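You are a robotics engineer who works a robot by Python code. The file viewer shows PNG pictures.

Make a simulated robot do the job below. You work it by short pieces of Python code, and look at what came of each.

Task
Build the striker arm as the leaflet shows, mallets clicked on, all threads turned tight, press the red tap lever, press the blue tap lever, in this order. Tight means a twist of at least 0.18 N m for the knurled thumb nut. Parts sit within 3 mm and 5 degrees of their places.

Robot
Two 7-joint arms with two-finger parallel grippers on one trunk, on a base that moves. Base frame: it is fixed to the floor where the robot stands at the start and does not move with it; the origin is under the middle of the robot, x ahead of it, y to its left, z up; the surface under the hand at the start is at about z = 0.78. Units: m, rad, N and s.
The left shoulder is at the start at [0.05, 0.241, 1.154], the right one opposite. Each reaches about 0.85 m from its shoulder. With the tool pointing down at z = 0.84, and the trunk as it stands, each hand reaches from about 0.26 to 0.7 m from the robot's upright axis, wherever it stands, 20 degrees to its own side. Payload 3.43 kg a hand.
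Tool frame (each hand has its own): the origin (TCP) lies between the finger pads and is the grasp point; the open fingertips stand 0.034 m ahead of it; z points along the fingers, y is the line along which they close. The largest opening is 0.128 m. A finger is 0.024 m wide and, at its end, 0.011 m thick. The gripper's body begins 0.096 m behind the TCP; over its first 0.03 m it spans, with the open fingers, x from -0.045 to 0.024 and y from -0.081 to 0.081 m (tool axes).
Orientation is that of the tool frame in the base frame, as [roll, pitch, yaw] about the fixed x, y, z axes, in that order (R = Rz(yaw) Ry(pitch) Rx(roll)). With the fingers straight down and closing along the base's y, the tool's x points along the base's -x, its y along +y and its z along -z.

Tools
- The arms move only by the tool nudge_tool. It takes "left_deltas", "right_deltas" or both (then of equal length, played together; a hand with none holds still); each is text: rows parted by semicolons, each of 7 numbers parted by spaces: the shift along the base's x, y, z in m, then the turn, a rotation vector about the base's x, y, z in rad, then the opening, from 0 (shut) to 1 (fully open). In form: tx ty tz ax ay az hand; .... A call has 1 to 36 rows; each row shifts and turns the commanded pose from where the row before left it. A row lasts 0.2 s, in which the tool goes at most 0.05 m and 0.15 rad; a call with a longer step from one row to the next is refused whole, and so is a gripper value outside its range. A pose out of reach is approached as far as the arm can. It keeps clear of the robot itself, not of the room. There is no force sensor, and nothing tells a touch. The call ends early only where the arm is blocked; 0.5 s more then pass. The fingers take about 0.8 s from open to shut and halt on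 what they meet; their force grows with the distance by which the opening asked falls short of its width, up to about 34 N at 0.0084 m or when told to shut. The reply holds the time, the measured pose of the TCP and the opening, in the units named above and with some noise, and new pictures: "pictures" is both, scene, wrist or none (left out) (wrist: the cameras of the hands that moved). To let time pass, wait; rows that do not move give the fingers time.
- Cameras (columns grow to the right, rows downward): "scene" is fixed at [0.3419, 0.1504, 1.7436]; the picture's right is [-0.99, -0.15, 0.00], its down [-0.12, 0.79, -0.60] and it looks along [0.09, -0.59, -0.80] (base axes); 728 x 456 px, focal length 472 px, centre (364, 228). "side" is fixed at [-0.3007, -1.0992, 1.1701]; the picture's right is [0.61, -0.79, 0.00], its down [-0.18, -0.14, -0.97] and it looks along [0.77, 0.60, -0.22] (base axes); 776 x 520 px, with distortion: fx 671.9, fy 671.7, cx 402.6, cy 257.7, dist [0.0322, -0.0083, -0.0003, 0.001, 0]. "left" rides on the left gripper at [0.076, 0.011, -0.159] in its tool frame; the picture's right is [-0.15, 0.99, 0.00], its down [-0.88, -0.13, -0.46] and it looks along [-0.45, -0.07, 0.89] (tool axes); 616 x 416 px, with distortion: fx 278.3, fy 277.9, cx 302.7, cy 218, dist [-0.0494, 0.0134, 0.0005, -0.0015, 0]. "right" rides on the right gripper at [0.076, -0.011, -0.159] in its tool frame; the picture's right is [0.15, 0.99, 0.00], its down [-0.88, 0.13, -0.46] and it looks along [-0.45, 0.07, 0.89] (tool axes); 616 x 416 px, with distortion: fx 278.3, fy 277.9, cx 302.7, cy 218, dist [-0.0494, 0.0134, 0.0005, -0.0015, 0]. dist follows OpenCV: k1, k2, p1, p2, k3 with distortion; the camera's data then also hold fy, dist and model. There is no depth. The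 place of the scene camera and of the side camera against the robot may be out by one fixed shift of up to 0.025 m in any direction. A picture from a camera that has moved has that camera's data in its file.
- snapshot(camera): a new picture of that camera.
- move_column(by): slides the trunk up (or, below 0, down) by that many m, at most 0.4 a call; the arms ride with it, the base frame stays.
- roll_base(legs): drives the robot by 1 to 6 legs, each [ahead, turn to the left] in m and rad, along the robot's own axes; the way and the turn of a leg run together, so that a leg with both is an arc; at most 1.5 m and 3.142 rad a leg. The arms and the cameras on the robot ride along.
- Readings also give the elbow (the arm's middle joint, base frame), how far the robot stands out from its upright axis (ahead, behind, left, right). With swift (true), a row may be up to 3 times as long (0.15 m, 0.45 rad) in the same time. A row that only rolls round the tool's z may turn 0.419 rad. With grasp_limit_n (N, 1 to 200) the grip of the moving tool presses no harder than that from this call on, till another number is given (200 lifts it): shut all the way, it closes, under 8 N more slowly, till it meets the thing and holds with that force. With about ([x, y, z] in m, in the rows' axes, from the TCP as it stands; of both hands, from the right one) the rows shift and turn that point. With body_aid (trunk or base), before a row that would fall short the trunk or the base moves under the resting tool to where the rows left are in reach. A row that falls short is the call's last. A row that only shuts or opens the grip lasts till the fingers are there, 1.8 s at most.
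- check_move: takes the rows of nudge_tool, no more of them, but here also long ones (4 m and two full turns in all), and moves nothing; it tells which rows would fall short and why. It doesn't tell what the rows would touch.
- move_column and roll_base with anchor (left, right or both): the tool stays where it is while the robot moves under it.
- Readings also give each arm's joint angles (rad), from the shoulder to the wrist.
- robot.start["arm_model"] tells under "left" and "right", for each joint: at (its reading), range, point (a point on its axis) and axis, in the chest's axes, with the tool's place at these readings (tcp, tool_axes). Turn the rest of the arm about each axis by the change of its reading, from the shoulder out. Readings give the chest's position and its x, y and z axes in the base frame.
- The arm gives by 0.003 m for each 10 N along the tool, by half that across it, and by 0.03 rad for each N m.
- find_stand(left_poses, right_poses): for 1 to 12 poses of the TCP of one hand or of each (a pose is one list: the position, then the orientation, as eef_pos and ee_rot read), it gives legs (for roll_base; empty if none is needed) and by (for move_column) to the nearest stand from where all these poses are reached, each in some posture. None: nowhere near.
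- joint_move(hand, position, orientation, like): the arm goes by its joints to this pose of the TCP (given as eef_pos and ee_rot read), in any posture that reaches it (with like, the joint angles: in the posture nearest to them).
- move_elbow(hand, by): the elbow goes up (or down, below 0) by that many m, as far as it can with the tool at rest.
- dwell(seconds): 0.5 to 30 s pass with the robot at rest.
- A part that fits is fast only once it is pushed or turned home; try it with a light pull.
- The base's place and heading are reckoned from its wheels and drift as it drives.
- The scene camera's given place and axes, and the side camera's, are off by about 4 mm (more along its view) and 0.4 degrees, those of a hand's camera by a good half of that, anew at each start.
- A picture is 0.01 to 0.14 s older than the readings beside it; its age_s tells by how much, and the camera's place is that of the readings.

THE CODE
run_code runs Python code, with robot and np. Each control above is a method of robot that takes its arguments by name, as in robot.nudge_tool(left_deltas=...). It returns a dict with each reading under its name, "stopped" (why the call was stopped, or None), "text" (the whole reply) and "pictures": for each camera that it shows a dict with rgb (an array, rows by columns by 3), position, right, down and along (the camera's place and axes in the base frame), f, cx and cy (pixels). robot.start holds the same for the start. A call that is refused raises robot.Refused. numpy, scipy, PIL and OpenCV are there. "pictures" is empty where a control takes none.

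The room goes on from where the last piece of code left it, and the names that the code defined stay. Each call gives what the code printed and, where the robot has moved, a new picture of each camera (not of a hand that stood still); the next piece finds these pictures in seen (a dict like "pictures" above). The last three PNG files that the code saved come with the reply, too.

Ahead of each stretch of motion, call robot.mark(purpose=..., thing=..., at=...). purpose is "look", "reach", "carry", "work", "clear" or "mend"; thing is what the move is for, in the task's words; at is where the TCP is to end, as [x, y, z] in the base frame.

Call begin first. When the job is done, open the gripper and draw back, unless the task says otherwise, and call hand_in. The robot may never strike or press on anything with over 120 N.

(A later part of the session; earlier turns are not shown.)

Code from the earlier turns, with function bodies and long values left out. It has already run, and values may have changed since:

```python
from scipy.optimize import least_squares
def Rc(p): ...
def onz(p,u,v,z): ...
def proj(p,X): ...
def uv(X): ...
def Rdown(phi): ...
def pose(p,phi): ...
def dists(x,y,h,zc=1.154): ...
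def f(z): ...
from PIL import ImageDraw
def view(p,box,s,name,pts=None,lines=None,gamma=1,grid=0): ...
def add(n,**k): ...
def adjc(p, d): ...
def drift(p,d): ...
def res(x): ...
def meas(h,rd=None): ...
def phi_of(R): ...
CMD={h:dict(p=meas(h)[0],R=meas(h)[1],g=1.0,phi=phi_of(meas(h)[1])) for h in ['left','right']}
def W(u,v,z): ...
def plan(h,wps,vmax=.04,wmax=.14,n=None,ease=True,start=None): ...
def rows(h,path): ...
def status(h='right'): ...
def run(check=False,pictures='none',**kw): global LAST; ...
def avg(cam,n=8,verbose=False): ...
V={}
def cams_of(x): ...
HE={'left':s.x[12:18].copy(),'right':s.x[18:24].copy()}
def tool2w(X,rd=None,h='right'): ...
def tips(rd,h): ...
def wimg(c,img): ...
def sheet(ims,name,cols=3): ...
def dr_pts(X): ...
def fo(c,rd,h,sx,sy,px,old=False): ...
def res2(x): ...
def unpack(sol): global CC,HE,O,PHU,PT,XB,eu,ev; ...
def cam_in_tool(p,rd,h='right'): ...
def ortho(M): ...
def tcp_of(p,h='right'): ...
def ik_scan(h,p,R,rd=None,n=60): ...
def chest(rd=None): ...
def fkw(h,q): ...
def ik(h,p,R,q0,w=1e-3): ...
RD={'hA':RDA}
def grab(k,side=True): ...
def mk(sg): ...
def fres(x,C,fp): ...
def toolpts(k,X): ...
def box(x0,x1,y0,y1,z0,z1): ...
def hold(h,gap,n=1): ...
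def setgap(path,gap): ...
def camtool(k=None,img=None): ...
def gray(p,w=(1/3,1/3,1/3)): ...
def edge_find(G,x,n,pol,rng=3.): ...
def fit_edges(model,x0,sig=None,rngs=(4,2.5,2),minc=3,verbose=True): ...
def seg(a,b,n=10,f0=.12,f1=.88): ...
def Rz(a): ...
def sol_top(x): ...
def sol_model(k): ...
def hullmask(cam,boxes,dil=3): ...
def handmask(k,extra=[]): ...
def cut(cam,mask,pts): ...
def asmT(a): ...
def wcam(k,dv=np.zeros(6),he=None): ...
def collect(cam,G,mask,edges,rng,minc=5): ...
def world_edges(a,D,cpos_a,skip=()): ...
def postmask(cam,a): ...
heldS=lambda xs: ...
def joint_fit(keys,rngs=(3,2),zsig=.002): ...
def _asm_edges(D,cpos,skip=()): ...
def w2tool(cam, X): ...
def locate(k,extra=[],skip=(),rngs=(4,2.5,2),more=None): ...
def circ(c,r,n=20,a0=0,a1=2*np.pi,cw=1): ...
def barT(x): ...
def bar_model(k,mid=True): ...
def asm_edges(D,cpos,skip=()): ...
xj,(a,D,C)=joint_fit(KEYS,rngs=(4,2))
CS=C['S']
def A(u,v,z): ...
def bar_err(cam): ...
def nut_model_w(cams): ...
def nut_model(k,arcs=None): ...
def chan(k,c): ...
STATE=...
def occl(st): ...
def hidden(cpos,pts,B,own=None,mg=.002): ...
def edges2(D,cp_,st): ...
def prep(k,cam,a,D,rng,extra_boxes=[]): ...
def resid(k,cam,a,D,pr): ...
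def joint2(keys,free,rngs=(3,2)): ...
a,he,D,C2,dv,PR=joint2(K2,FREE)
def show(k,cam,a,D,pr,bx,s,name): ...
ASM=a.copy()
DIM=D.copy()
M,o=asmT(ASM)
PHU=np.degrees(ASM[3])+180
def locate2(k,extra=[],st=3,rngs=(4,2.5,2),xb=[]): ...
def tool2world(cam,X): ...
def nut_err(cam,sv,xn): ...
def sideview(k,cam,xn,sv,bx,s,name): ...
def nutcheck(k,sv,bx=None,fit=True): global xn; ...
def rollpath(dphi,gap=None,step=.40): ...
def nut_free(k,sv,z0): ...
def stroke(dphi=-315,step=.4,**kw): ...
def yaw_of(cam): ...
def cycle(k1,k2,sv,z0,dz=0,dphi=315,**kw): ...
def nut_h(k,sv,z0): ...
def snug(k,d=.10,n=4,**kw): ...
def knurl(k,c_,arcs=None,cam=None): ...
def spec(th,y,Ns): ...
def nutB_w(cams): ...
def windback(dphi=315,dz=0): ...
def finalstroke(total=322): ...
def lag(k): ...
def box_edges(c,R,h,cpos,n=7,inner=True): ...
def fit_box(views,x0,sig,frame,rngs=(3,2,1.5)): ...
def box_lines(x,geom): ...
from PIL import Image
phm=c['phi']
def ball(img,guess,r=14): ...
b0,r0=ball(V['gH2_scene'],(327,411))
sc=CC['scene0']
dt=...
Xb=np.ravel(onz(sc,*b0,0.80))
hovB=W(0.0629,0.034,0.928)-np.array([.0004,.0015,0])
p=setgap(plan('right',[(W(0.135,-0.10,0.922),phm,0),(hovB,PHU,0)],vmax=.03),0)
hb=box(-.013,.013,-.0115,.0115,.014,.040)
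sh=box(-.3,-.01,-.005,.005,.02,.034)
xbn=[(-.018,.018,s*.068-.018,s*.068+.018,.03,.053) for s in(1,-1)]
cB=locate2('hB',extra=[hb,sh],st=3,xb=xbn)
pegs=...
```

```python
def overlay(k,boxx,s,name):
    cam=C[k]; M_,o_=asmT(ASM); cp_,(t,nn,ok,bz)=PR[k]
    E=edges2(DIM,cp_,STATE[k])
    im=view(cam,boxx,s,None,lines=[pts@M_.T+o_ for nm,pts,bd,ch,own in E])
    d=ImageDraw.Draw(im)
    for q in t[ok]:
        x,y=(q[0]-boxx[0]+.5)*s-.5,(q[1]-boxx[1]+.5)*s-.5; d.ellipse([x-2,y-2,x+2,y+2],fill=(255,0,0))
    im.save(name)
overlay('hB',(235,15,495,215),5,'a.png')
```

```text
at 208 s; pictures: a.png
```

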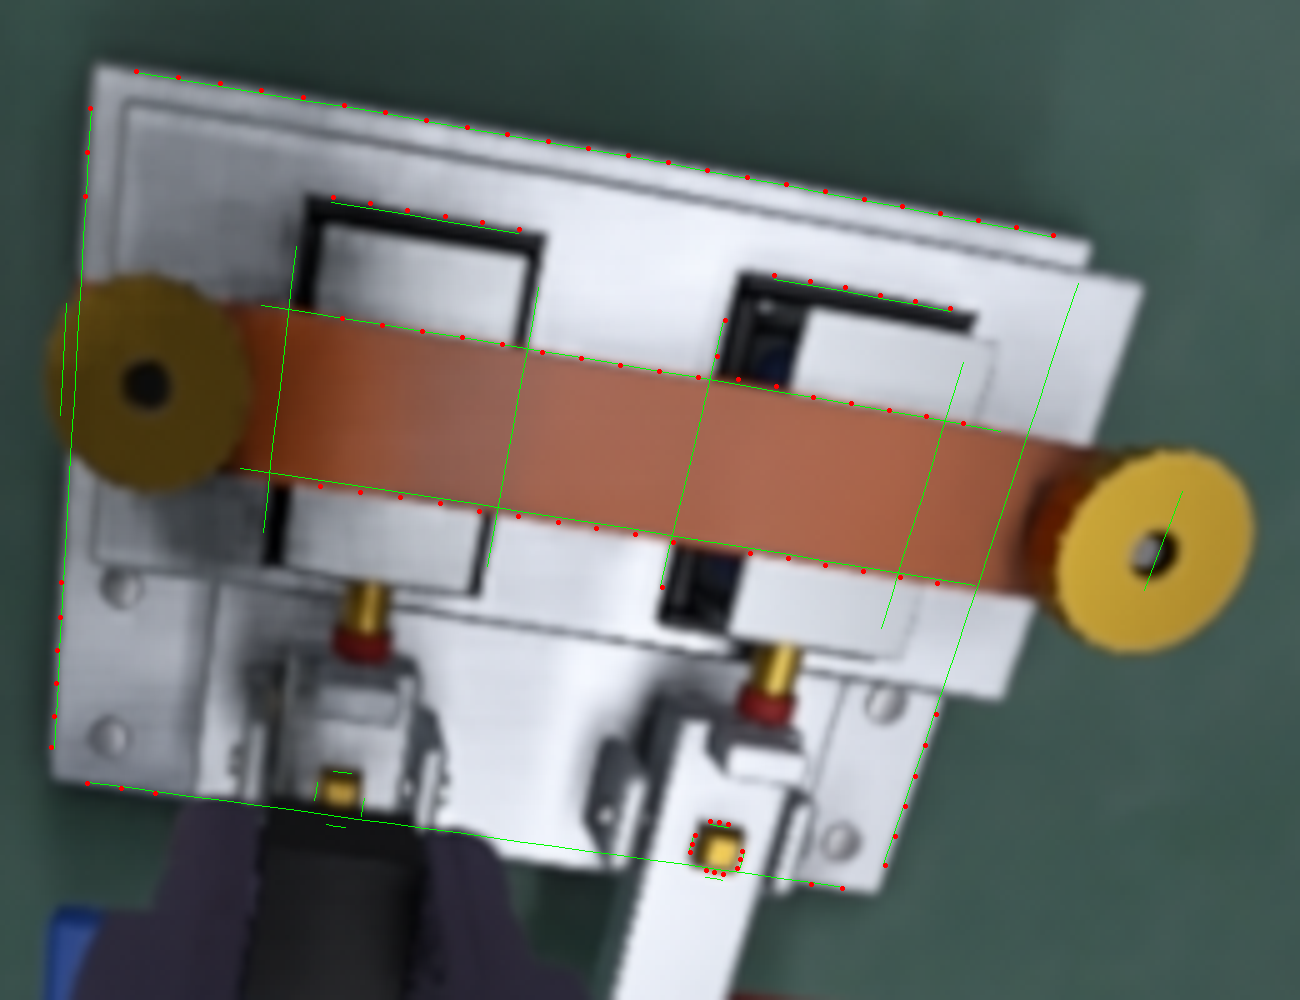

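```python
xbn2=xbn+[(-.014,.012,-.081,.083,.024,.038)]
cB=locate2('hB',extra=[hb,sh],st=2,xb=xbn2)
print('peg in tool',w2tool(cB,A(.0629,.034,.0135))*1e3, np.degrees(yaw_of(cB))%360)
cp_,(t_,nn_,ok_,bw_)=PR['hB']; r_=resid('hB',cB,ASM,DIM,PR['hB']); nm_=np.concatenate([[e[0]+str(i)]*len(e[1]) for i,e in enumerate(edges2(DIM,cp_,2))])[ok_]
print({n:round(r_[nm_==n].mean(),2) for n in dict.fromkeys(nm_)})
# hub edges in the tool frame: profiles
for k in ('gH2','gH3','hB'):
    ct=camtool(k); G=gray(ct,(.4,.4,.2))
    from scipy.ndimage import map_coordinates
    xs=np.arange(-.022,.024,.0001)
    P=np.array([[proj(ct,np.c_[xs,np.full_like(xs,y),np.full_like(xs,.016)])] for y in (-.008,-.007,-.006,.006,.007,.008)])[:,0]
    pr=np.mean([map_coordinates(G,[q[:,1],q[:,0]],order=3) for q in P],0); d=np.gradient(pr)
    from scipy.signal import find_peaks
    pk,_=find_peaks(abs(d),height=.25); print(k,[(round(xs[i]*1e3,2),round(d[i],2)) for i in pk])
    ys=np.arange(-.016,.016,.0001)
    for xx,zz in((-.03,.027),(-.06,.027),(-.075,.027)):
        q=proj(ct,np.c_[np.full_like(ys,xx),ys,np.full_like(ys,zz)]); a=ct['rgb'].astype(float); Gs=a[...,0]-a[...,2]
        pr=map_coordinates(Gs,[q[:,1],q[:,0]],order=3); w=np.clip(pr-pr.max()*.4,0,None); print('   shaft y at',xx,round((w*ys).sum()/w.sum()*1e3,2))
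print(camtool('hB')['position'])
```

```text
hB n 74 sd 0.14 corr [ 0.0012 -0.0002 -0.0002 -0.0059  0.0005 -0.0008]
peg in tool [[-0.284   1.4017 75.7036]] 248.8656189529737
{np.str_('pl0'): np.float64(-0.06), np.str_('pl1'): np.float64(-0.03), np.str_('pl2'): np.float64(0.06), np.str_('pl3'): np.float64(0.08), np.str_('rim4'): np.float64(0.01), np.str_('rim6'): np.float64(0.29), np.str_('peg7'): np.float64(-0.03), np.str_('peg8'): np.float64(-0.02), np.str_('peg9'): np.float64(-0.0), np.str_('peg10'): np.float64(-0.0), np.str_('rim11'): np.float64(-0.1), np.str_('peg14'): np.float64(-0.28)}
gH2 [(np.float64(-11.9), np.float64(-1.02)), (np.float64(11.8), np.float64(-1.43)), (np.float64(18.8), np.float64(2.47)), (np.float64(21.3), np.float64(0.25)), (np.float64(23.5), np.float64(0.28))]
   shaft y at -0.03 0.12
   shaft y at -0.06 0.18
   shaft y at -0.075 -0.0
gH3 [(np.float64(-11.7), np.float64(-1.98)), (np.float64(11.7), np.float64(-1.07)), (np.float64(18.6), np.float64(6.78))]
   shaft y at -0.03 0.14
   shaft y at -0.06 0.08
   shaft y at -0.075 -0.05
hB [(np.float64(-16.7), np.float64(-0.3)), (np.float64(-11.5), np.float64(-4.88)), (np.float64(11.6), np.float64(-0.63)), (np.float64(18.7), np.float64(4.12)), (np.float64(21.0), np.float64(1.12)), (np.float64(22.6), np.float64(-0.83))]
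   shaft y at -0.03 0.07
   shaft y at -0.06 0.19
   shaft y at -0.075 0.08
[ 0.0748 -0.0103 -0.1539]
at 208 s; pictures: none, as the robot has not moved
```

```python
def T2W(k,X,cam=None):
    return tool2world(cam or C[k],X)
gp=.0108
Bs=box(-.0117,.0117,-.011,.011,.016,.037)
Fs=box(-.012,.012,gp,gp+.011,-.008,.033)+box(-.012,.012,-gp-.011,-gp,-.008,.033)
si=wimg(CS,V['hB_side'])
view(si,(390,250,440,295),22,'a.png',lines=[T2W('hB',l) for l in Bs+Fs],gamma=.5)
view(si,(390,250,440,295),22,'b.png',gamma=.5)
ct=camtool('gH1'); G=gray(ct,(.4,.4,.2))
ys=np.arange(-.016,.016,.0001)
for k in('gH1',):
    P=np.array([proj(ct,np.c_[np.full_like(ys,x),ys,np.full_like(ys,.016)]) for x in np.linspace(-.008,.008,9)])
    pr=np.mean([map_coordinates(G,[q[:,1],q[:,0]],order=3) for q in P],0); d=np.gradient(pr)
    pk,_=find_peaks(abs(d),height=.25); print(k,[(round(ys[i]*1e3,2),round(d[i],2)) for i in pk])
    P=np.array([proj(ct,np.c_[xs,np.full_like(xs,y),np.full_like(xs,.016)]) for y in (-.008,-.007,-.006,.006,.007,.008)])
    pr=np.mean([map_coordinates(G,[q[:,1],q[:,0]],order=3) for q in P],0); d=np.gradient(pr)
    pk,_=find_peaks(abs(d),height=.25); print(k,[(round(xs[i]*1e3,2),round(d[i],2)) for i in pk])
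```

```text
gH1 [(np.float64(-11.3), np.float64(-4.2)), (np.float64(-10.0), np.float64(0.58)), (np.float64(9.0), np.float64(-0.5)), (np.float64(10.4), np.float64(4.55)), (np.float64(15.4), np.float64(-0.41))]
gH1 [(np.float64(-11.6), np.float64(-1.05)), (np.float64(-10.3), np.float64(0.4)), (np.float64(12.2), np.float64(-2.27)), (np.float64(18.9), np.float64(3.13)), (np.float64(23.4), np.float64(0.32))]
at 208 s; pictures: a.png, b.png
```

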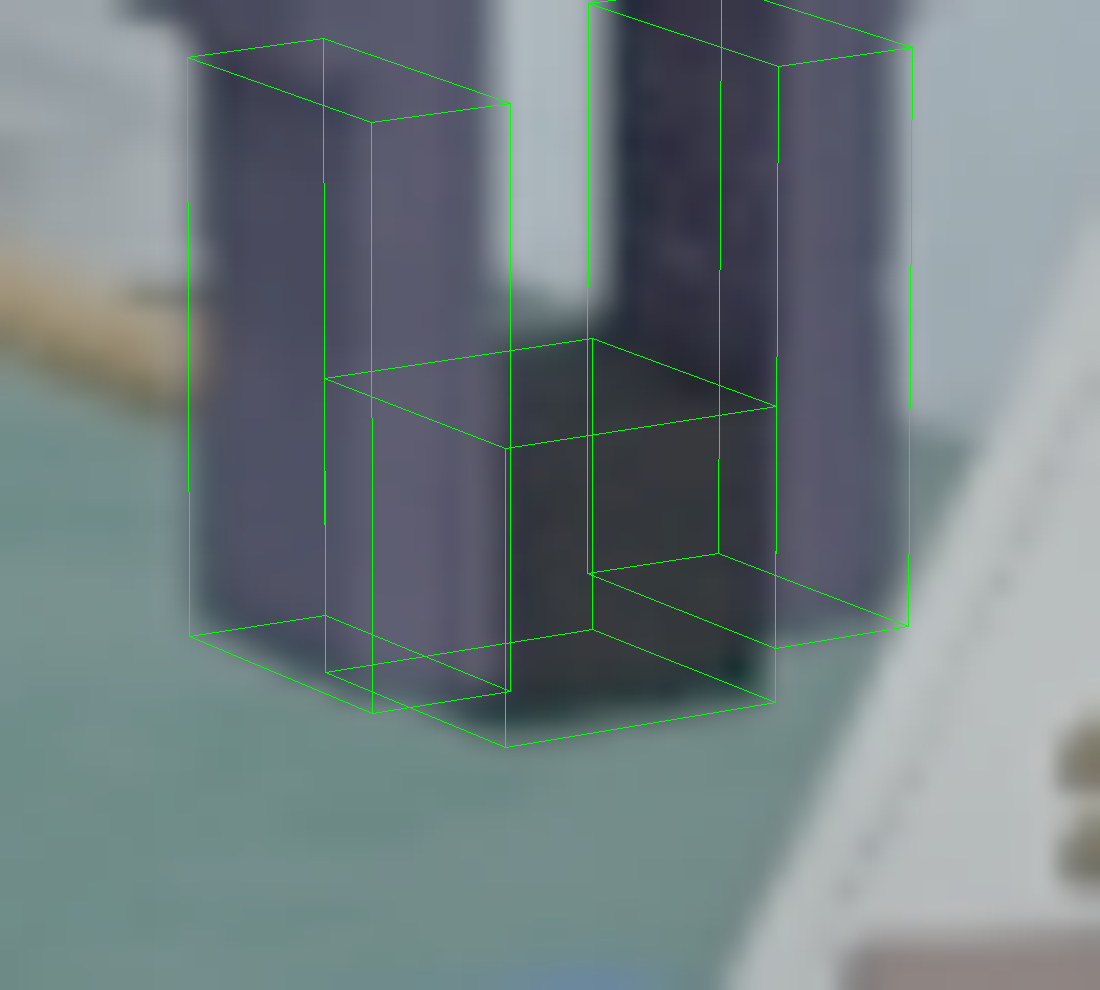

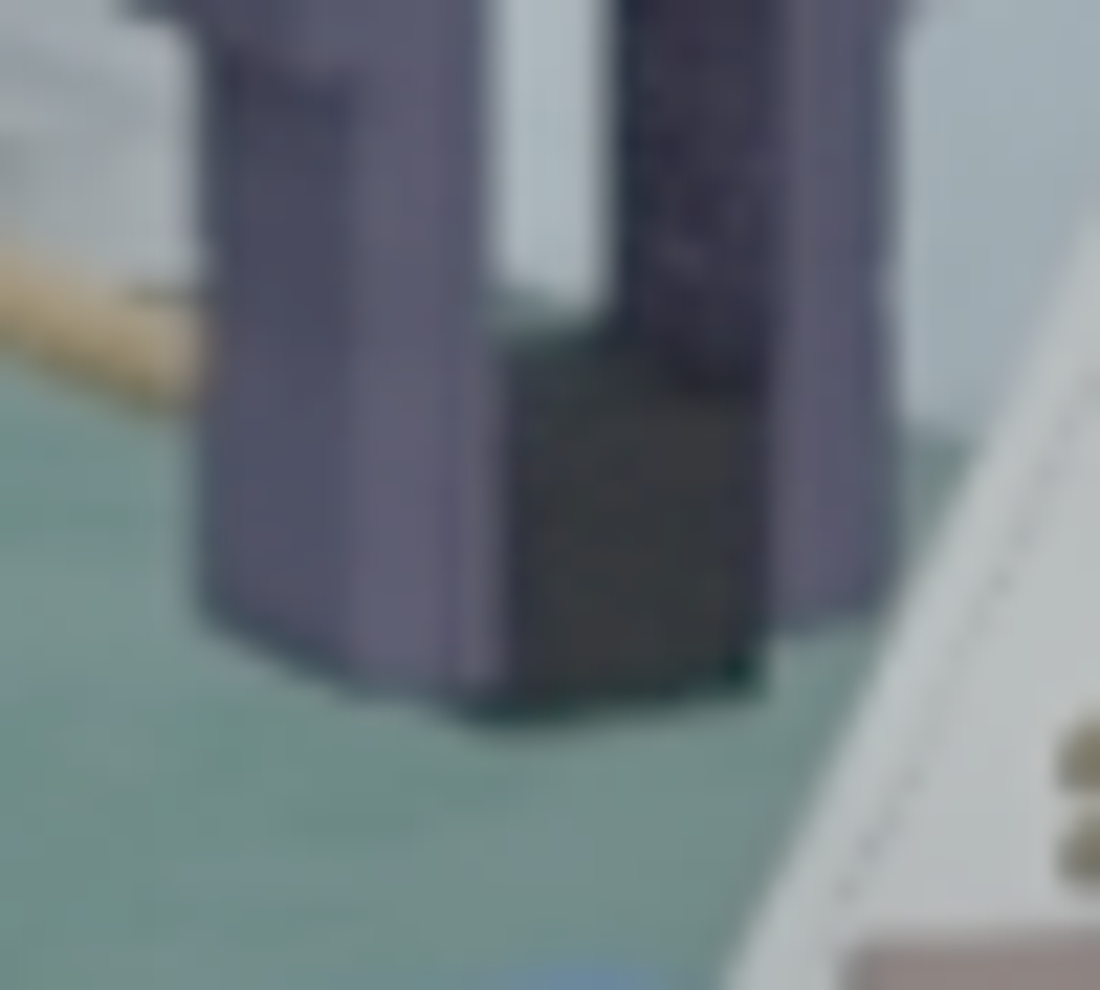

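```python
import cv2
def leafrect(cam,u0,u1,z0,z1,res=.00012):
    us=np.arange(u1,u0,-res); zs=np.arange(z1,z0,-res/1.1535)
    UU,ZZ=np.meshgrid(us,zs); VV=.124+.575*(ZZ-.785)
    X=o+np.stack([UU,VV,ZZ-o[2]],-1).reshape(-1,3)@M.T
    q=proj(cam,X).reshape(*UU.shape,2).astype(np.float32)
    dep=((X-cam['position'])@np.array(cam['along'])).min()
    return cv2.remap(cam['rgb'],q[...,0],q[...,1],cv2.INTER_CUBIC),q,dep
cands=[]
for k,v in V.items():
    if not isinstance(v,dict) or 'rgb' not in v or v['rgb'].shape[:2]!=(416,616): continue
    cam=C.get(k) or adjc(v,HE['right'])
    X=np.array([W(-.13,.124+.575*(.85-.785),.85),W(-.14,.124+.575*(.85-.785),.85),W(-.13,.124+.575*(.86-.785),.86)])
    if ((X-cam['position'])@np.array(cam['along'])).min()<.05: continue
    q=proj(cam,X)
    if 0<q[0,0]<616 and 0<q[0,1]<270: cands.append((abs(np.cross(q[1]-q[0],q[2]-q[0])),k,q[0]))
print(sorted(cands,key=lambda a:-a[0])[:8])
im,_,_=leafrect(wimg(CS,V['hB_side']),-.22,-.04,.79,.91,.00018); Image.fromarray(im).save('a.png')
if cands:
    k=sorted(cands,key=lambda a:-a[0])[0][1]; im,_,_=leafrect(C.get(k) or adjc(V[k],HE['right']),-.22,-.04,.79,.91,.00018); Image.fromarray(im).save('b.png')
```

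```text
[(np.float64(261.61571912006764), 'pB0', array([146.1047,   3.087 ])), (np.float64(171.02260500824627), 'hA2', array([582.4134,  89.3177])), (np.float64(121.59592810015849), 'tN9', array([549.0412, 261.3733])), (np.float64(121.53114656664913), 'tN3', array([550.0377, 261.1507])), (np.float64(120.68770734094129), 'tN7', array([549.1166, 261.2416])), (np.float64(119.6950448356107), 'tN5', array([548.4324, 259.5255])), (np.float64(118.37530076006671), 'tN1', array([547.0536, 258.6852])), (np.float64(116.38179746097812), 'pN3', array([545.8079, 257.5162]))]
at 208 s; pictures: a.png, b.png
```

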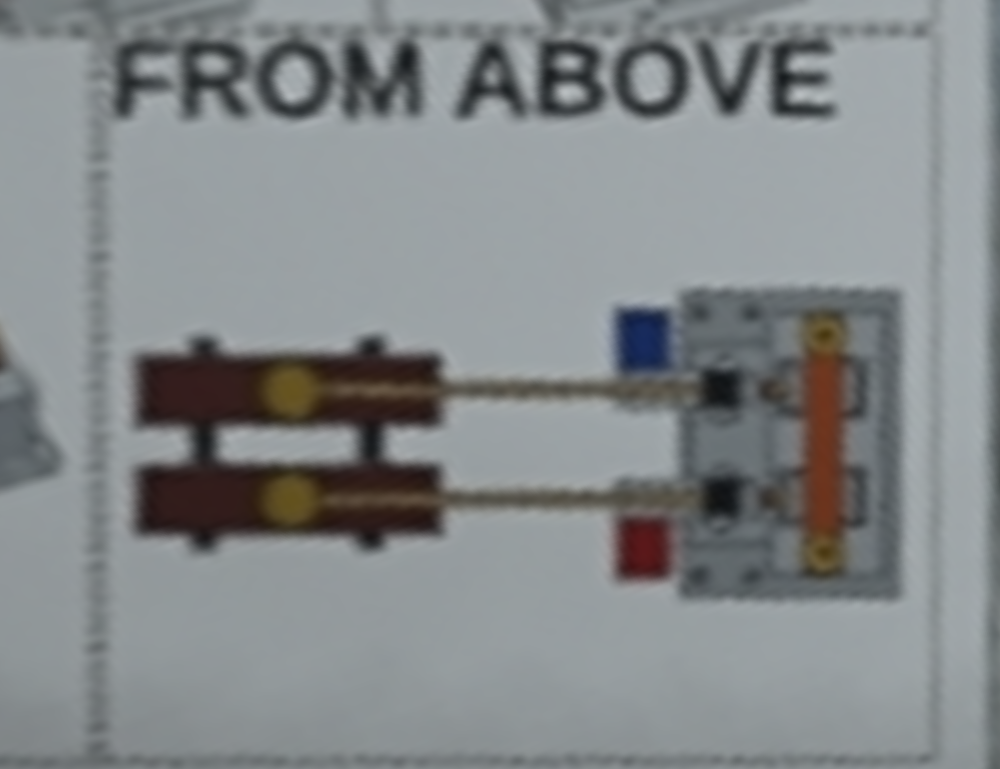

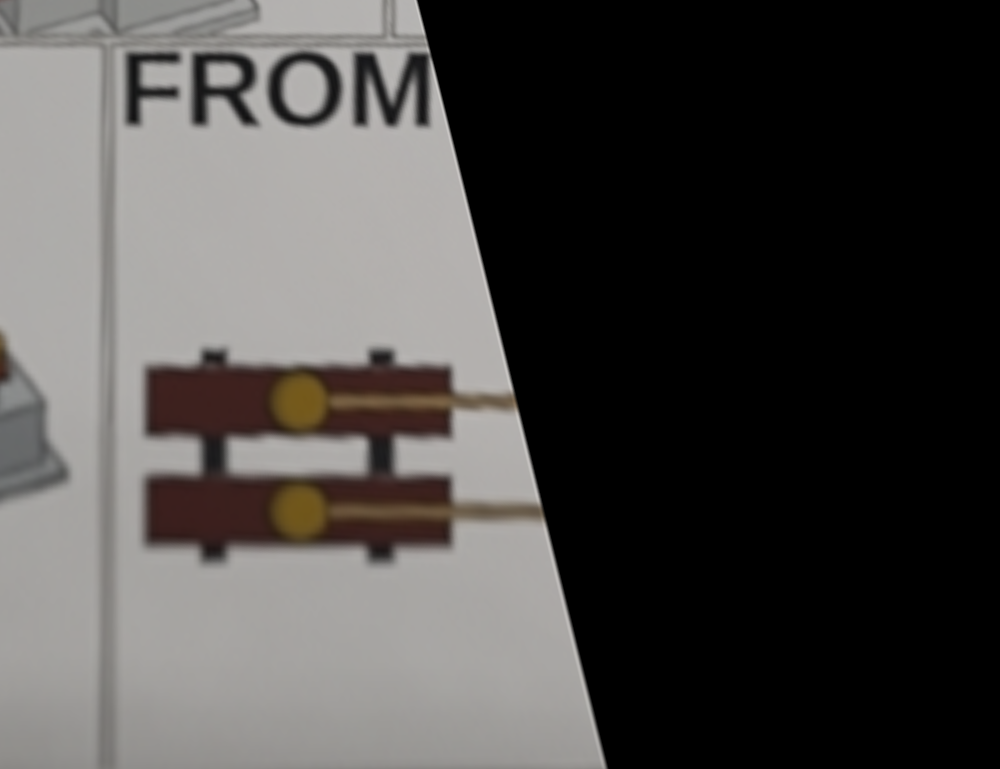

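```python
im,_,_=leafrect(wimg(CS,V['hB_side']),-.22,-.04,.79,.91,.00018)
a=im.astype(float)
def cen(w,x0,x1,y0,y1):
    w=w[y0:y1,x0:x1]; yy,xx=np.mgrid[y0:y1,x0:x1]; return np.array([(w*xx).sum(),(w*yy).sum()])/w.sum()
dark=np.clip(55-a.mean(2),0,20); yel=np.clip(a[...,1]-a[...,2]-18,0,12)
print('hub',cen(dark,695,745,365,412),cen(dark,695,745,472,520))
print('nut',cen(yel,800,850,310,356),cen(yel,800,850,532,578),'ball',cen(yel,255,322,360,425),cen(yel,255,322,468,532))
org=np.clip(a[...,0]-a[...,2]-30,0,30); print('bar',cen(org,795,855,410,470))
pr=a[430:460].mean((0,2)); d=np.gradient(pr); pk,_=find_peaks(abs(d),height=1); print([(i,round(d[i],1)) for i in pk if i>600])
Image.fromarray(im[270:620,590:930]).resize((1020,1050),Image.BICUBIC).save('a.png')
im2,_,_=leafrect(C.get('hA2') or adjc(V['hA2'],HE['right']),-.22,-.04,.79,.91,.00018); Image.fromarray(im2[270:620,590:930]).resize((1020,1050),Image.BICUBIC).save('b.png')
```

```text
hub [720.1757 388.6904] [721.2734 496.5539]
nut [823.7756 336.817 ] [822.7288 550.8447] ball [291.1137 390.4152] [290.9867 499.3017]
bar [823.2916 439.2285]
[(np.int64(678), np.float64(-5.5)), (np.int64(695), np.float64(2.5)), (np.int64(761), np.float64(-1.3)), (np.int64(775), np.float64(2.0)), (np.int64(803), np.float64(-4.5)), (np.int64(843), np.float64(5.0)), (np.int64(845), np.float64(4.7)), (np.int64(877), np.float64(-2.7)), (np.int64(901), np.float64(5.7)), (np.int64(929), np.float64(-2.3)), (np.int64(941), np.float64(2.4)), (np.int64(988), np.float64(-5.4))]
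at 208 s; pictures: a.png, b.png
```

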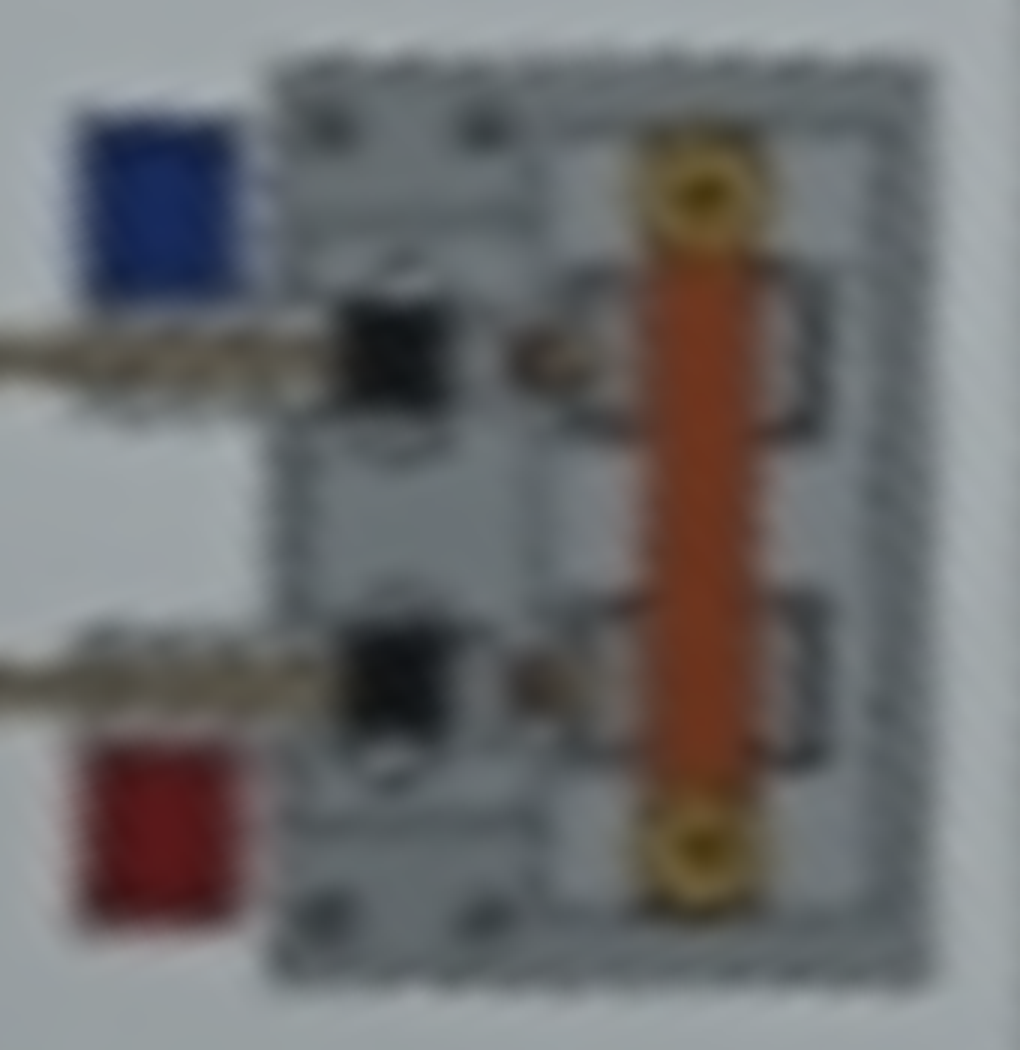

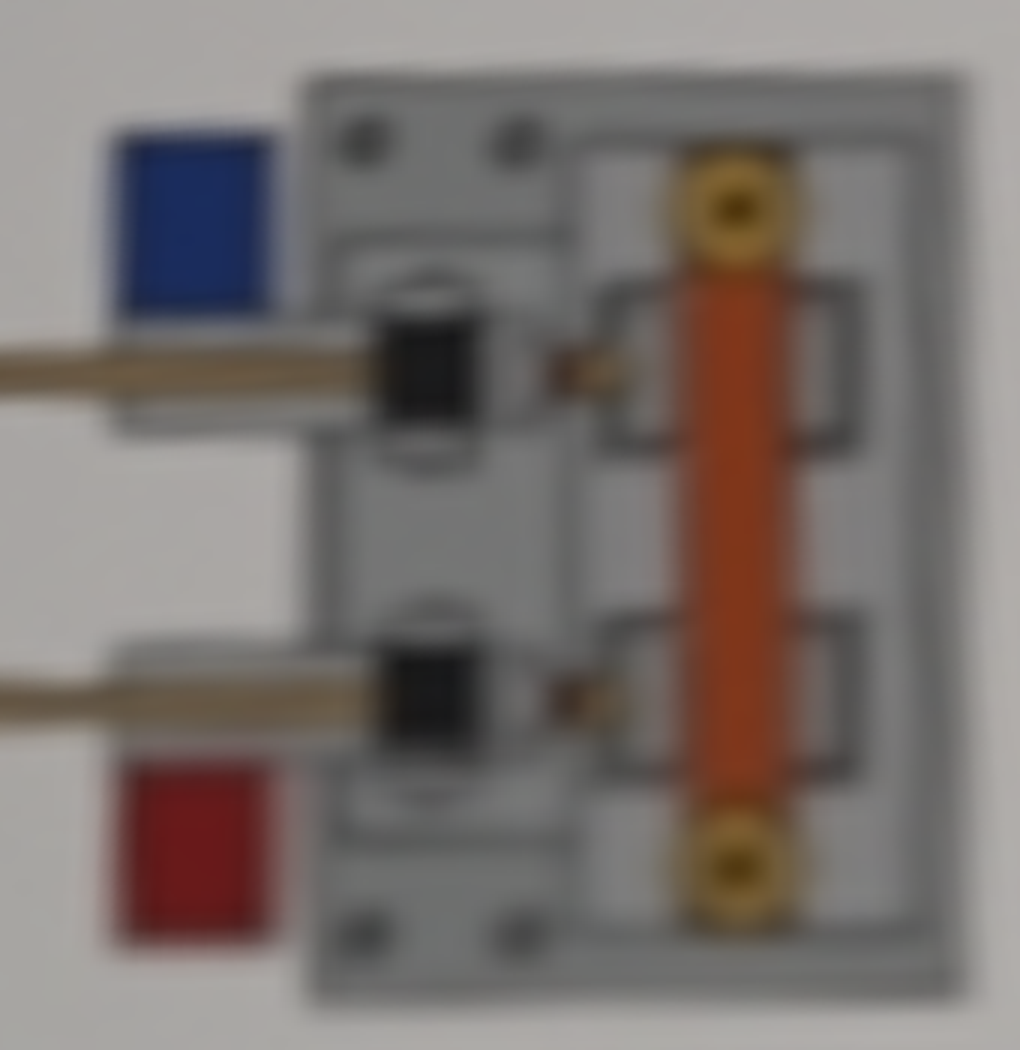

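```python
HUB=np.array([0.0,0.0001,0.037])
def hubstate(k,s):
    Xh=tool2world(C[k],HUB)[0]; tgt=A(.063,s*.034,.0082)
    print(k,'hub bottom uv/z',np.round((np.r_[uv(Xh)[:2],Xh[2]-o[2]])*1e3,2),'yaw err deg',round((np.degrees(yaw_of(C[k]))%360)-PHU,2))
    return tgt-Xh
e=hubstate('hB',1); print(e)
# ball by triangulation
def balltri(k,g1,g2):
    b1,_=ball(V[k+'_scene'],g1); b2,_=ball(V[k+'_side'],g2)
    f=lambda X:np.r_[proj(sc,[X])[0]-b1,proj(CS,[X])[0]-b2-[0,1.]]
    r=least_squares(f,W(.33,.03,.88)); print('ball',np.round(np.r_[uv(r.x)[:2],r.x[2]-o[2]]*1e3,1),'res',r.fun); return r.x
bb=balltri('hB',(271,302),(337,243))
print('shaft root',np.round((tool2world(C['hB'],[0,0,.0265])[0]-o)[2]*1e3,1))
c=CMD['right']; pt=c['p']+np.r_[e[:2]*.9,e[2]+.0085]
print(pt)
run(right=setgap(plan('right',[(np.r_[pt[:2],c['p'][2]-.014],PHU,0),(pt,PHU,0)],vmax=.008),0))
grab('hB2'); V['hB2_scene']=avg('scene',6)
locate2('hB2',extra=[hb,sh],st=2,xb=xbn2); e=hubstate('hB2',1); print(e)
view(C['hB2'],(260,120,420,240),8,'a.png',lines=[np.array(p_) for p_ in pegs])
view(wimg(CS,V['hB2_side']),(370,260,460,330),12,'b.png',gamma=.6)
```

```text
hB hub bottom uv/z [62.77 35.17 52.21] yaw err deg -0.03
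[-0.001   0.0006 -0.044 ]
ball [333.6  35.6  66.1] res [ 0.119   0.1668  0.1669 -0.0978]
shaft root 62.7
[ 0.5069 -0.5125  0.8925]
!! {"right joints allow a turn about the tool's z of": [3.316, -2.618]}
t 209.9 right pos [ 0.5071 -0.5102  0.8922] uv [0.0638 0.0324 0.8922] err mm [ 0.2  2.3 -0.3] rot err [-0.0028 -0.0017  0.0012] gap 0.0216 q [1.66, 0.068, -1.829, 1.141, 1.756, -1.382, -0.232] chest [-0.017, -0.4742, 1.1585]
hB2 cam-tcp minus reading [ 0.74 -0.44  0.07] [-0.0009 -0.0009 -0.0011]
hB2 n 68 sd 0.16 corr [-0.001   0.001  -0.0001 -0.003   0.001   0.0001]
hB2 hub bottom uv/z [63.52 32.07 16.49] yaw err deg 0.01
[ 0.0016 -0.0012 -0.0083]
at 210 s; pictures: scene, right, side, a.png, b.png
```

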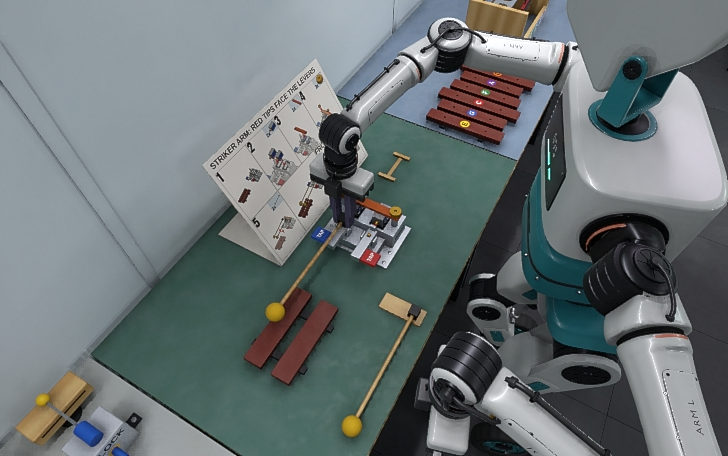

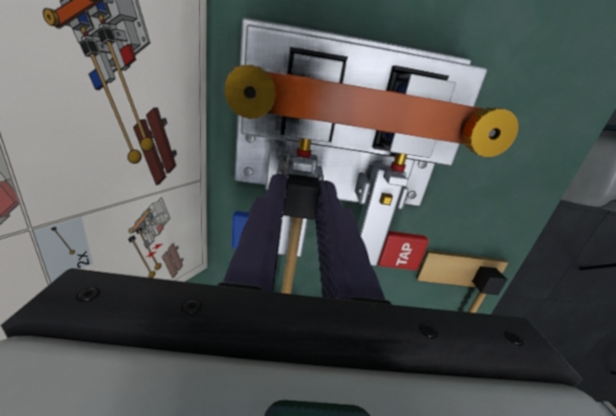

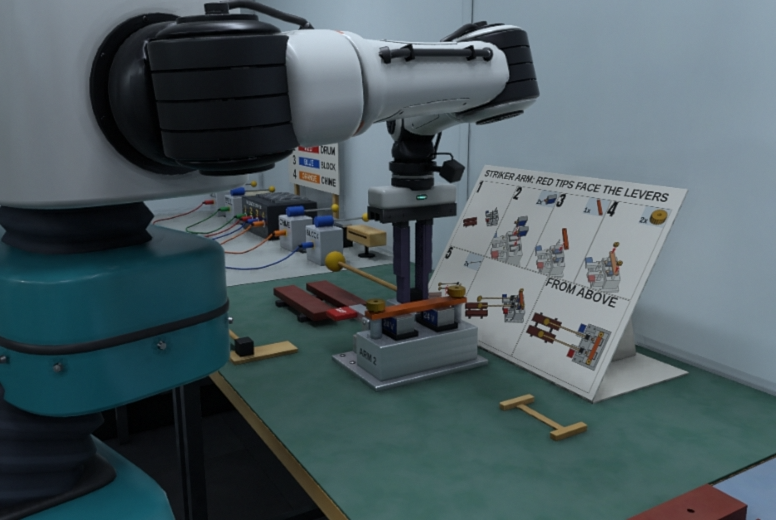

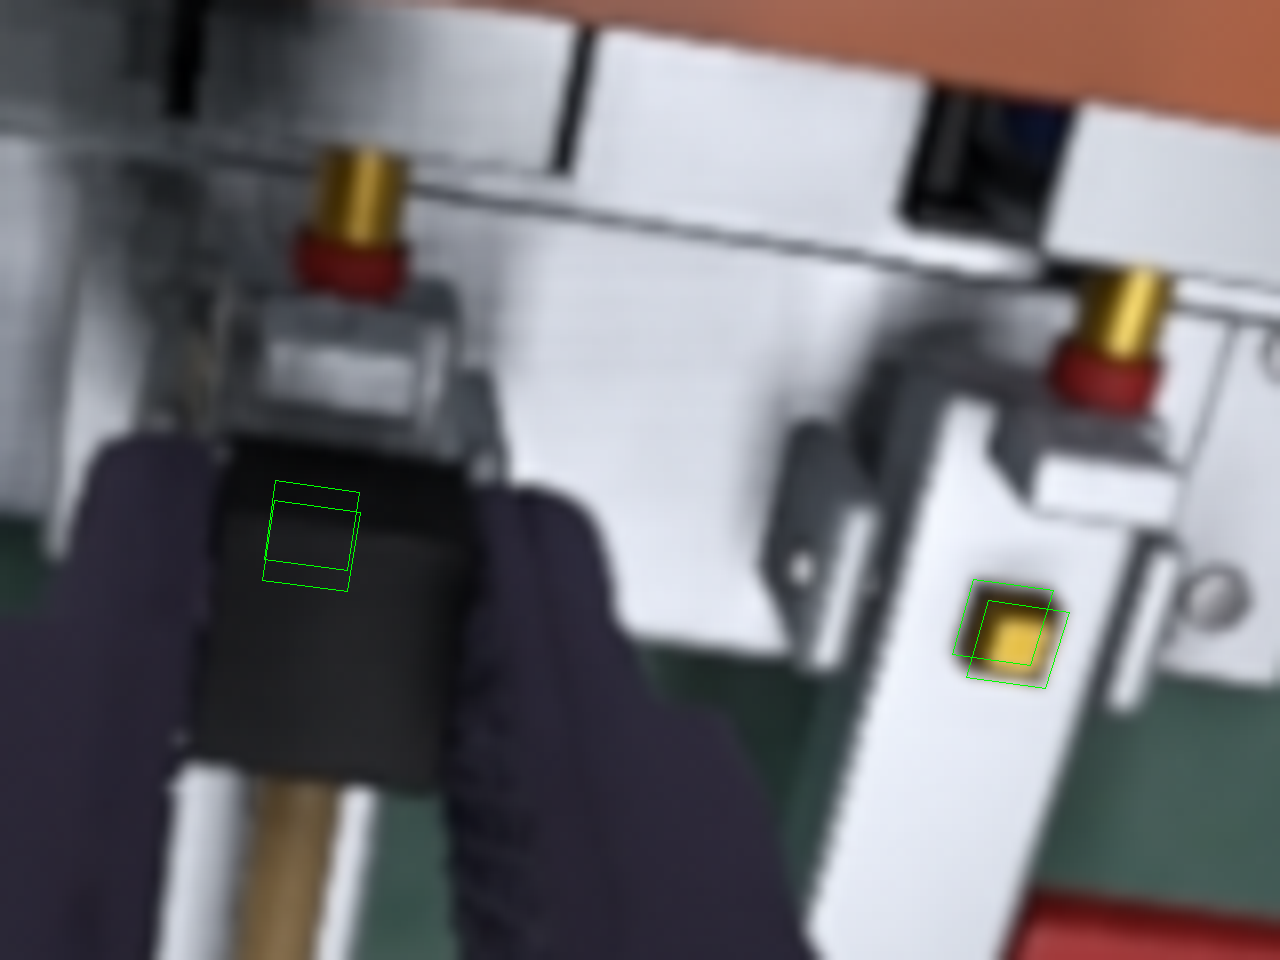

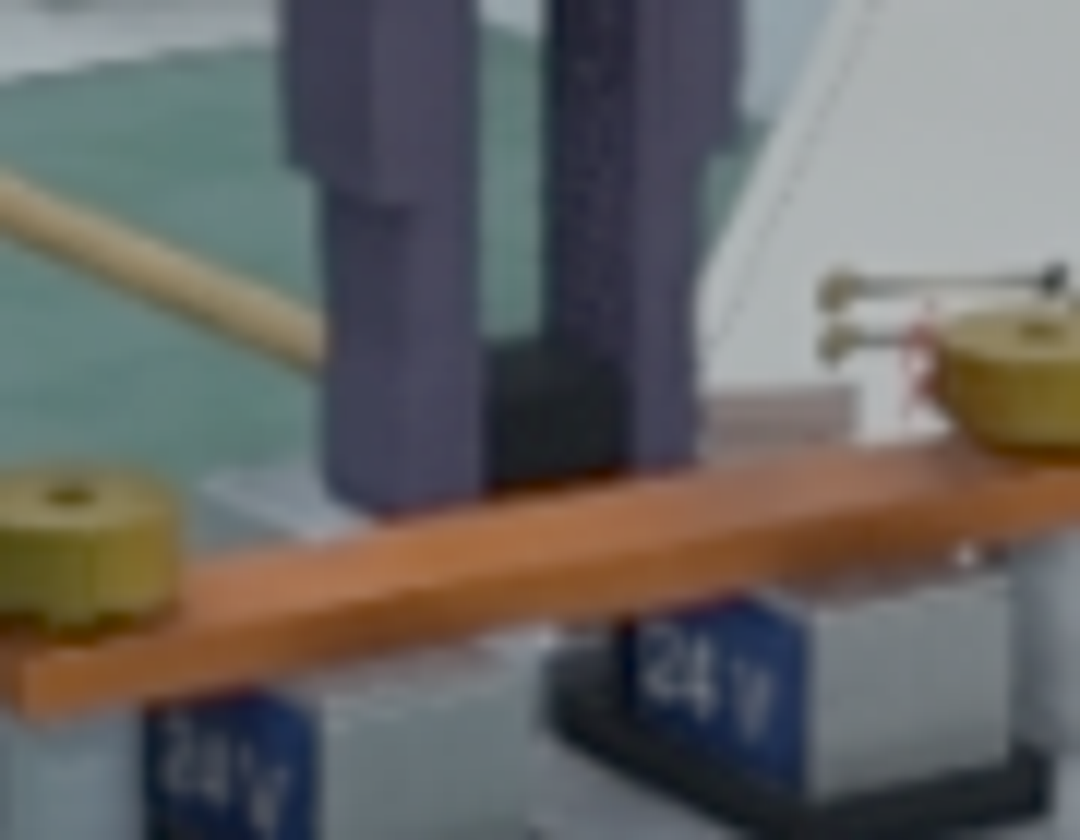

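```python
c=CMD['right']; pt=c['p']+np.r_[e[:2]*.85,-.001]
run(right=[((c['p']+pt)/2,PHU,0),(pt,PHU,0)])
grab('hB3'); V['hB3_scene']=avg('scene',6)
locate2('hB3',extra=[hb,sh],st=2,xb=xbn2); e=hubstate('hB3',1); print(e)
view(C['hB3'],(260,120,420,280),6,'a.png',lines=[np.array(p_) for p_ in pegs])
```

```text
!! {"right joints allow a turn about the tool's z of": [3.316, -2.618]}
t 210.8 right pos [ 0.5072 -0.5122  0.8904] uv [0.062  0.0332 0.8904] err mm [-1.1  1.3 -1.1] rot err [-0.0028 -0.0017  0.0012] gap 0.0216 q [1.658, 0.066, -1.829, 1.138, 1.754, -1.382, -0.234] chest [-0.017, -0.4742, 1.1585]
hB3 cam-tcp minus reading [-0.41  1.67  0.35] [ 0.0014 -0.0017  0.0013]
hB3 n 68 sd 0.16 corr [ 0.0004  0.001   0.0003 -0.0048  0.0013 -0.0021]
hB3 hub bottom uv/z [63.5  32.57 15.25] yaw err deg 0.02
[ 0.0012 -0.001  -0.007 ]
at 211 s; pictures: scene, side, a.png
```

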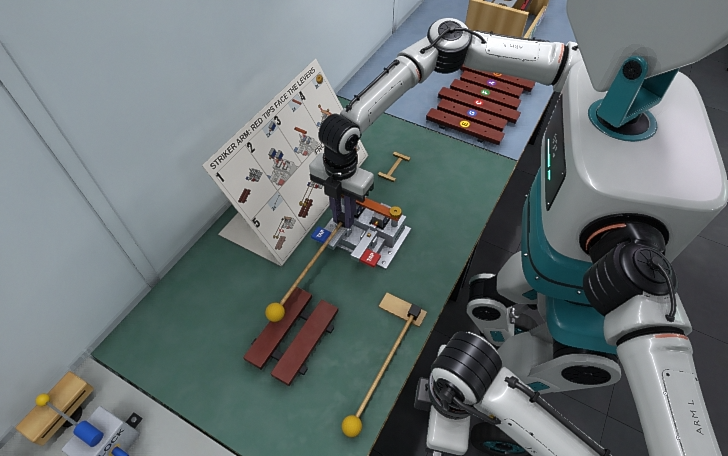

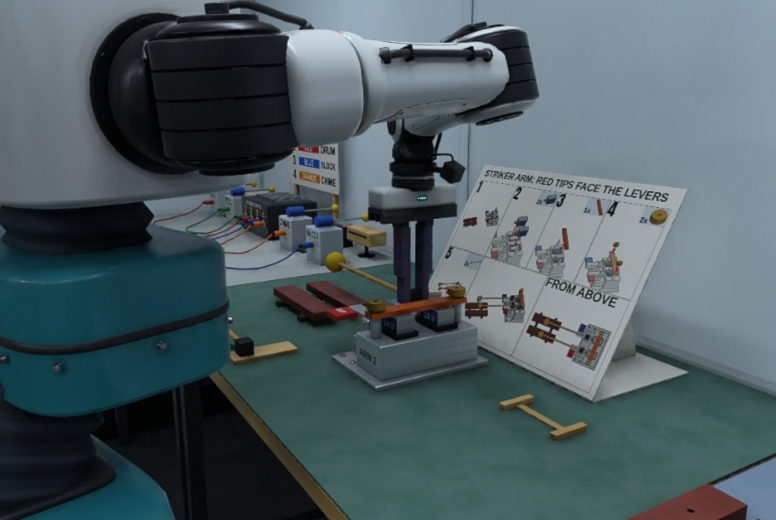

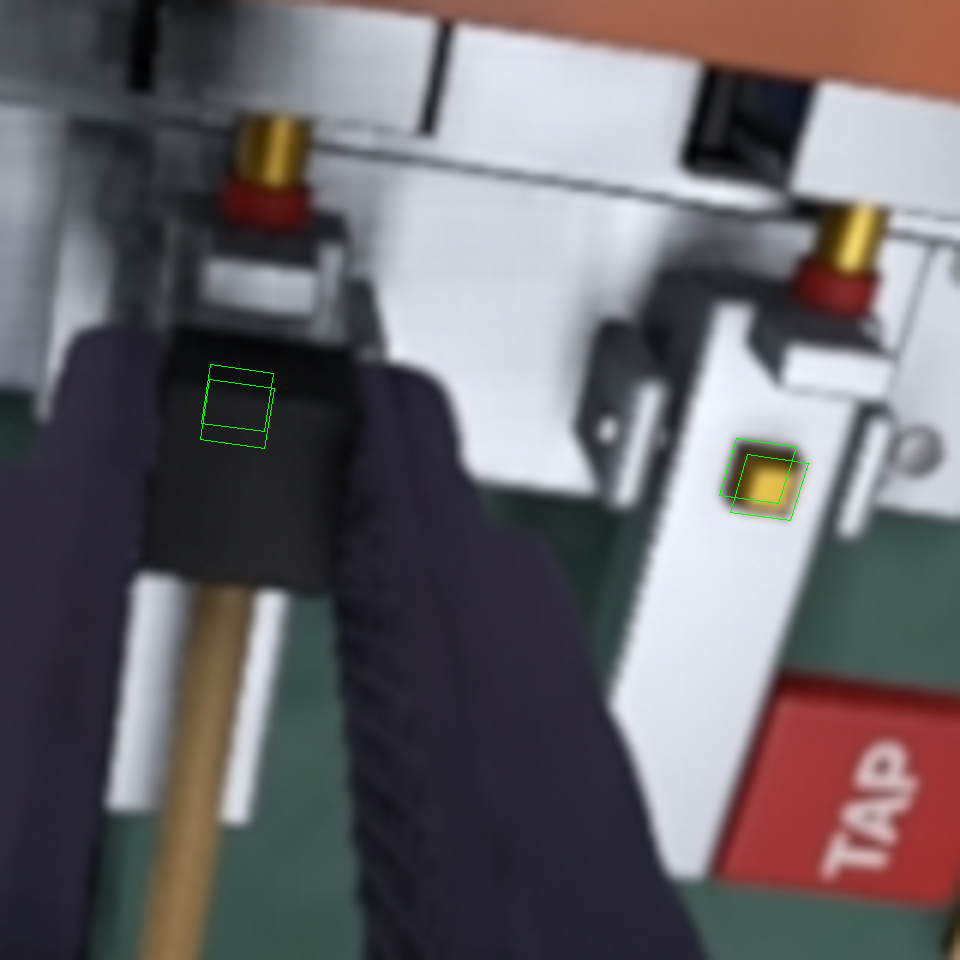

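```python
c=CMD['right']; pt=c['p']+np.r_[e[:2]*.9,-.0003]
run(right=[(pt,PHU,0)])
grab('hB4',side=False)
locate2('hB4',extra=[hb,sh],st=2,xb=xbn2); e=hubstate('hB4',1); print(e)
```

```text
!! {"right joints allow a turn about the tool's z of": [3.316, -2.618]}
t 211.1 right pos [ 0.5094 -0.5117  0.891 ] uv [0.0632 0.0351 0.891 ] err mm [ 0.   2.7 -0.2] rot err [-0.0028 -0.0017 -0.0008] gap 0.0216 q [1.656, 0.068, -1.829, 1.134, 1.754, -1.382, -0.239] chest [-0.017, -0.4742, 1.1585]
hB4 cam-tcp minus reading [-0.93  0.52 -0.46] [ 0.0001 -0.0009  0.0006]
hB4 n 68 sd 0.15 corr [ 0.      0.0002  0.0006 -0.0031  0.0003  0.0003]
hB4 hub bottom uv/z [62.95 34.14 15.43] yaw err deg -0.0
[-0.0001  0.0001 -0.0072]
at 211 s; pictures: scene, side
```

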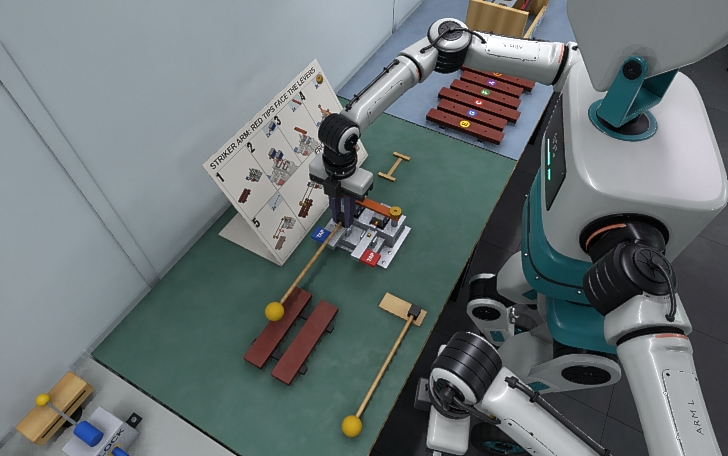

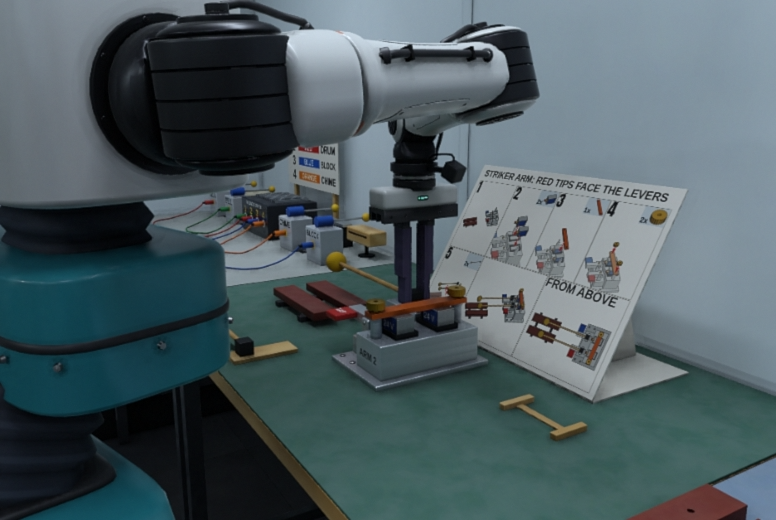

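```python
c=CMD['right']; p0B=c['p'].copy(); zB=p0B[2]+e[2]   # commanded z at which the hub would just touch the lever
robot.mark(purpose='work',thing='mallet',at=[float(p0B[0]),float(p0B[1]),float(zB)])
zs=np.linspace(p0B[2],zB-.0025,7)[1:]
run(right=[(np.r_[p0B[:2],z],PHU,0) for z in zs])
grab('hB5'); V['hB5_scene']=avg('scene',6)
locate2('hB5',extra=[hb,sh],st=2,xb=xbn2); e=hubstate('hB5',1); print(e)
def hubedges(k):
    ct=camtool(k); G=gray(ct,(.4,.4,.2))
    P=np.array([proj(ct,np.c_[xs,np.full_like(xs,y),np.full_like(xs,.016)]) for y in (-.008,-.007,-.006,.006,.007,.008)])
    pr=np.mean([map_coordinates(G,[q[:,1],q[:,0]],order=3) for q in P],0); d=np.gradient(pr)
    pk,_=find_peaks(abs(d),height=.25); print(k,'hub edges',[(float(round(xs[i]*1e3,2)),float(round(d[i],2))) for i in pk])
hubedges('hB3'); hubedges('hB5')
bb=balltri('hB5',(276,314),(336,266))
view(C['hB5'],(260,120,420,280),6,'a.png',gamma=.7)
view(wimg(CS,V['hB5_side']),(320,240,460,330),8,'b.png',gamma=.6)
view(V['hB5_scene'],(305,195,385,265),12,'c.png',gamma=.7)
```

```text
!! {"right joints allow a turn about the tool's z of": [3.316, -2.618]}
t 212.6 right pos [ 0.5084 -0.5121  0.8834] uv [0.0625 0.0343 0.8834] err mm [-1.   2.3  1.9] rot err [-0.0028 -0.0017 -0.0008] gap 0.0216 q [1.662, 0.061, -1.861, 1.127, 1.775, -1.358, -0.244] chest [-0.0187, -0.4737, 1.1571]
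hB5 cam-tcp minus reading [0.11 0.23 0.49] [0.0011 0.0006 0.0033]
hB5 n 68 sd 0.16 corr [-0.0004  0.0011  0.0001 -0.0033  0.0002 -0.0024]
hB5 hub bottom uv/z [62.97 33.96  8.28] yaw err deg 0.0
[ 0.      0.     -0.0001]
hB3 hub edges [(-16.2, -0.33), (-11.4, -5.66), (-9.6, 0.26), (11.9, -1.08), (18.7, 3.71), (21.5, 1.62), (23.4, 0.72)]
hB5 hub edges [(-15.1, -0.3), (-11.3, -8.8), (-9.6, 0.39), (12.0, -1.28), (18.6, 5.18), (20.7, -0.53), (22.1, 0.29), (23.6, -1.4)]
ball [333.9  33.2  22. ] res [ 0.0587  0.0787  0.0785 -0.0438]
at 213 s; pictures: scene, right, side, a.png, b.png, c.png
```

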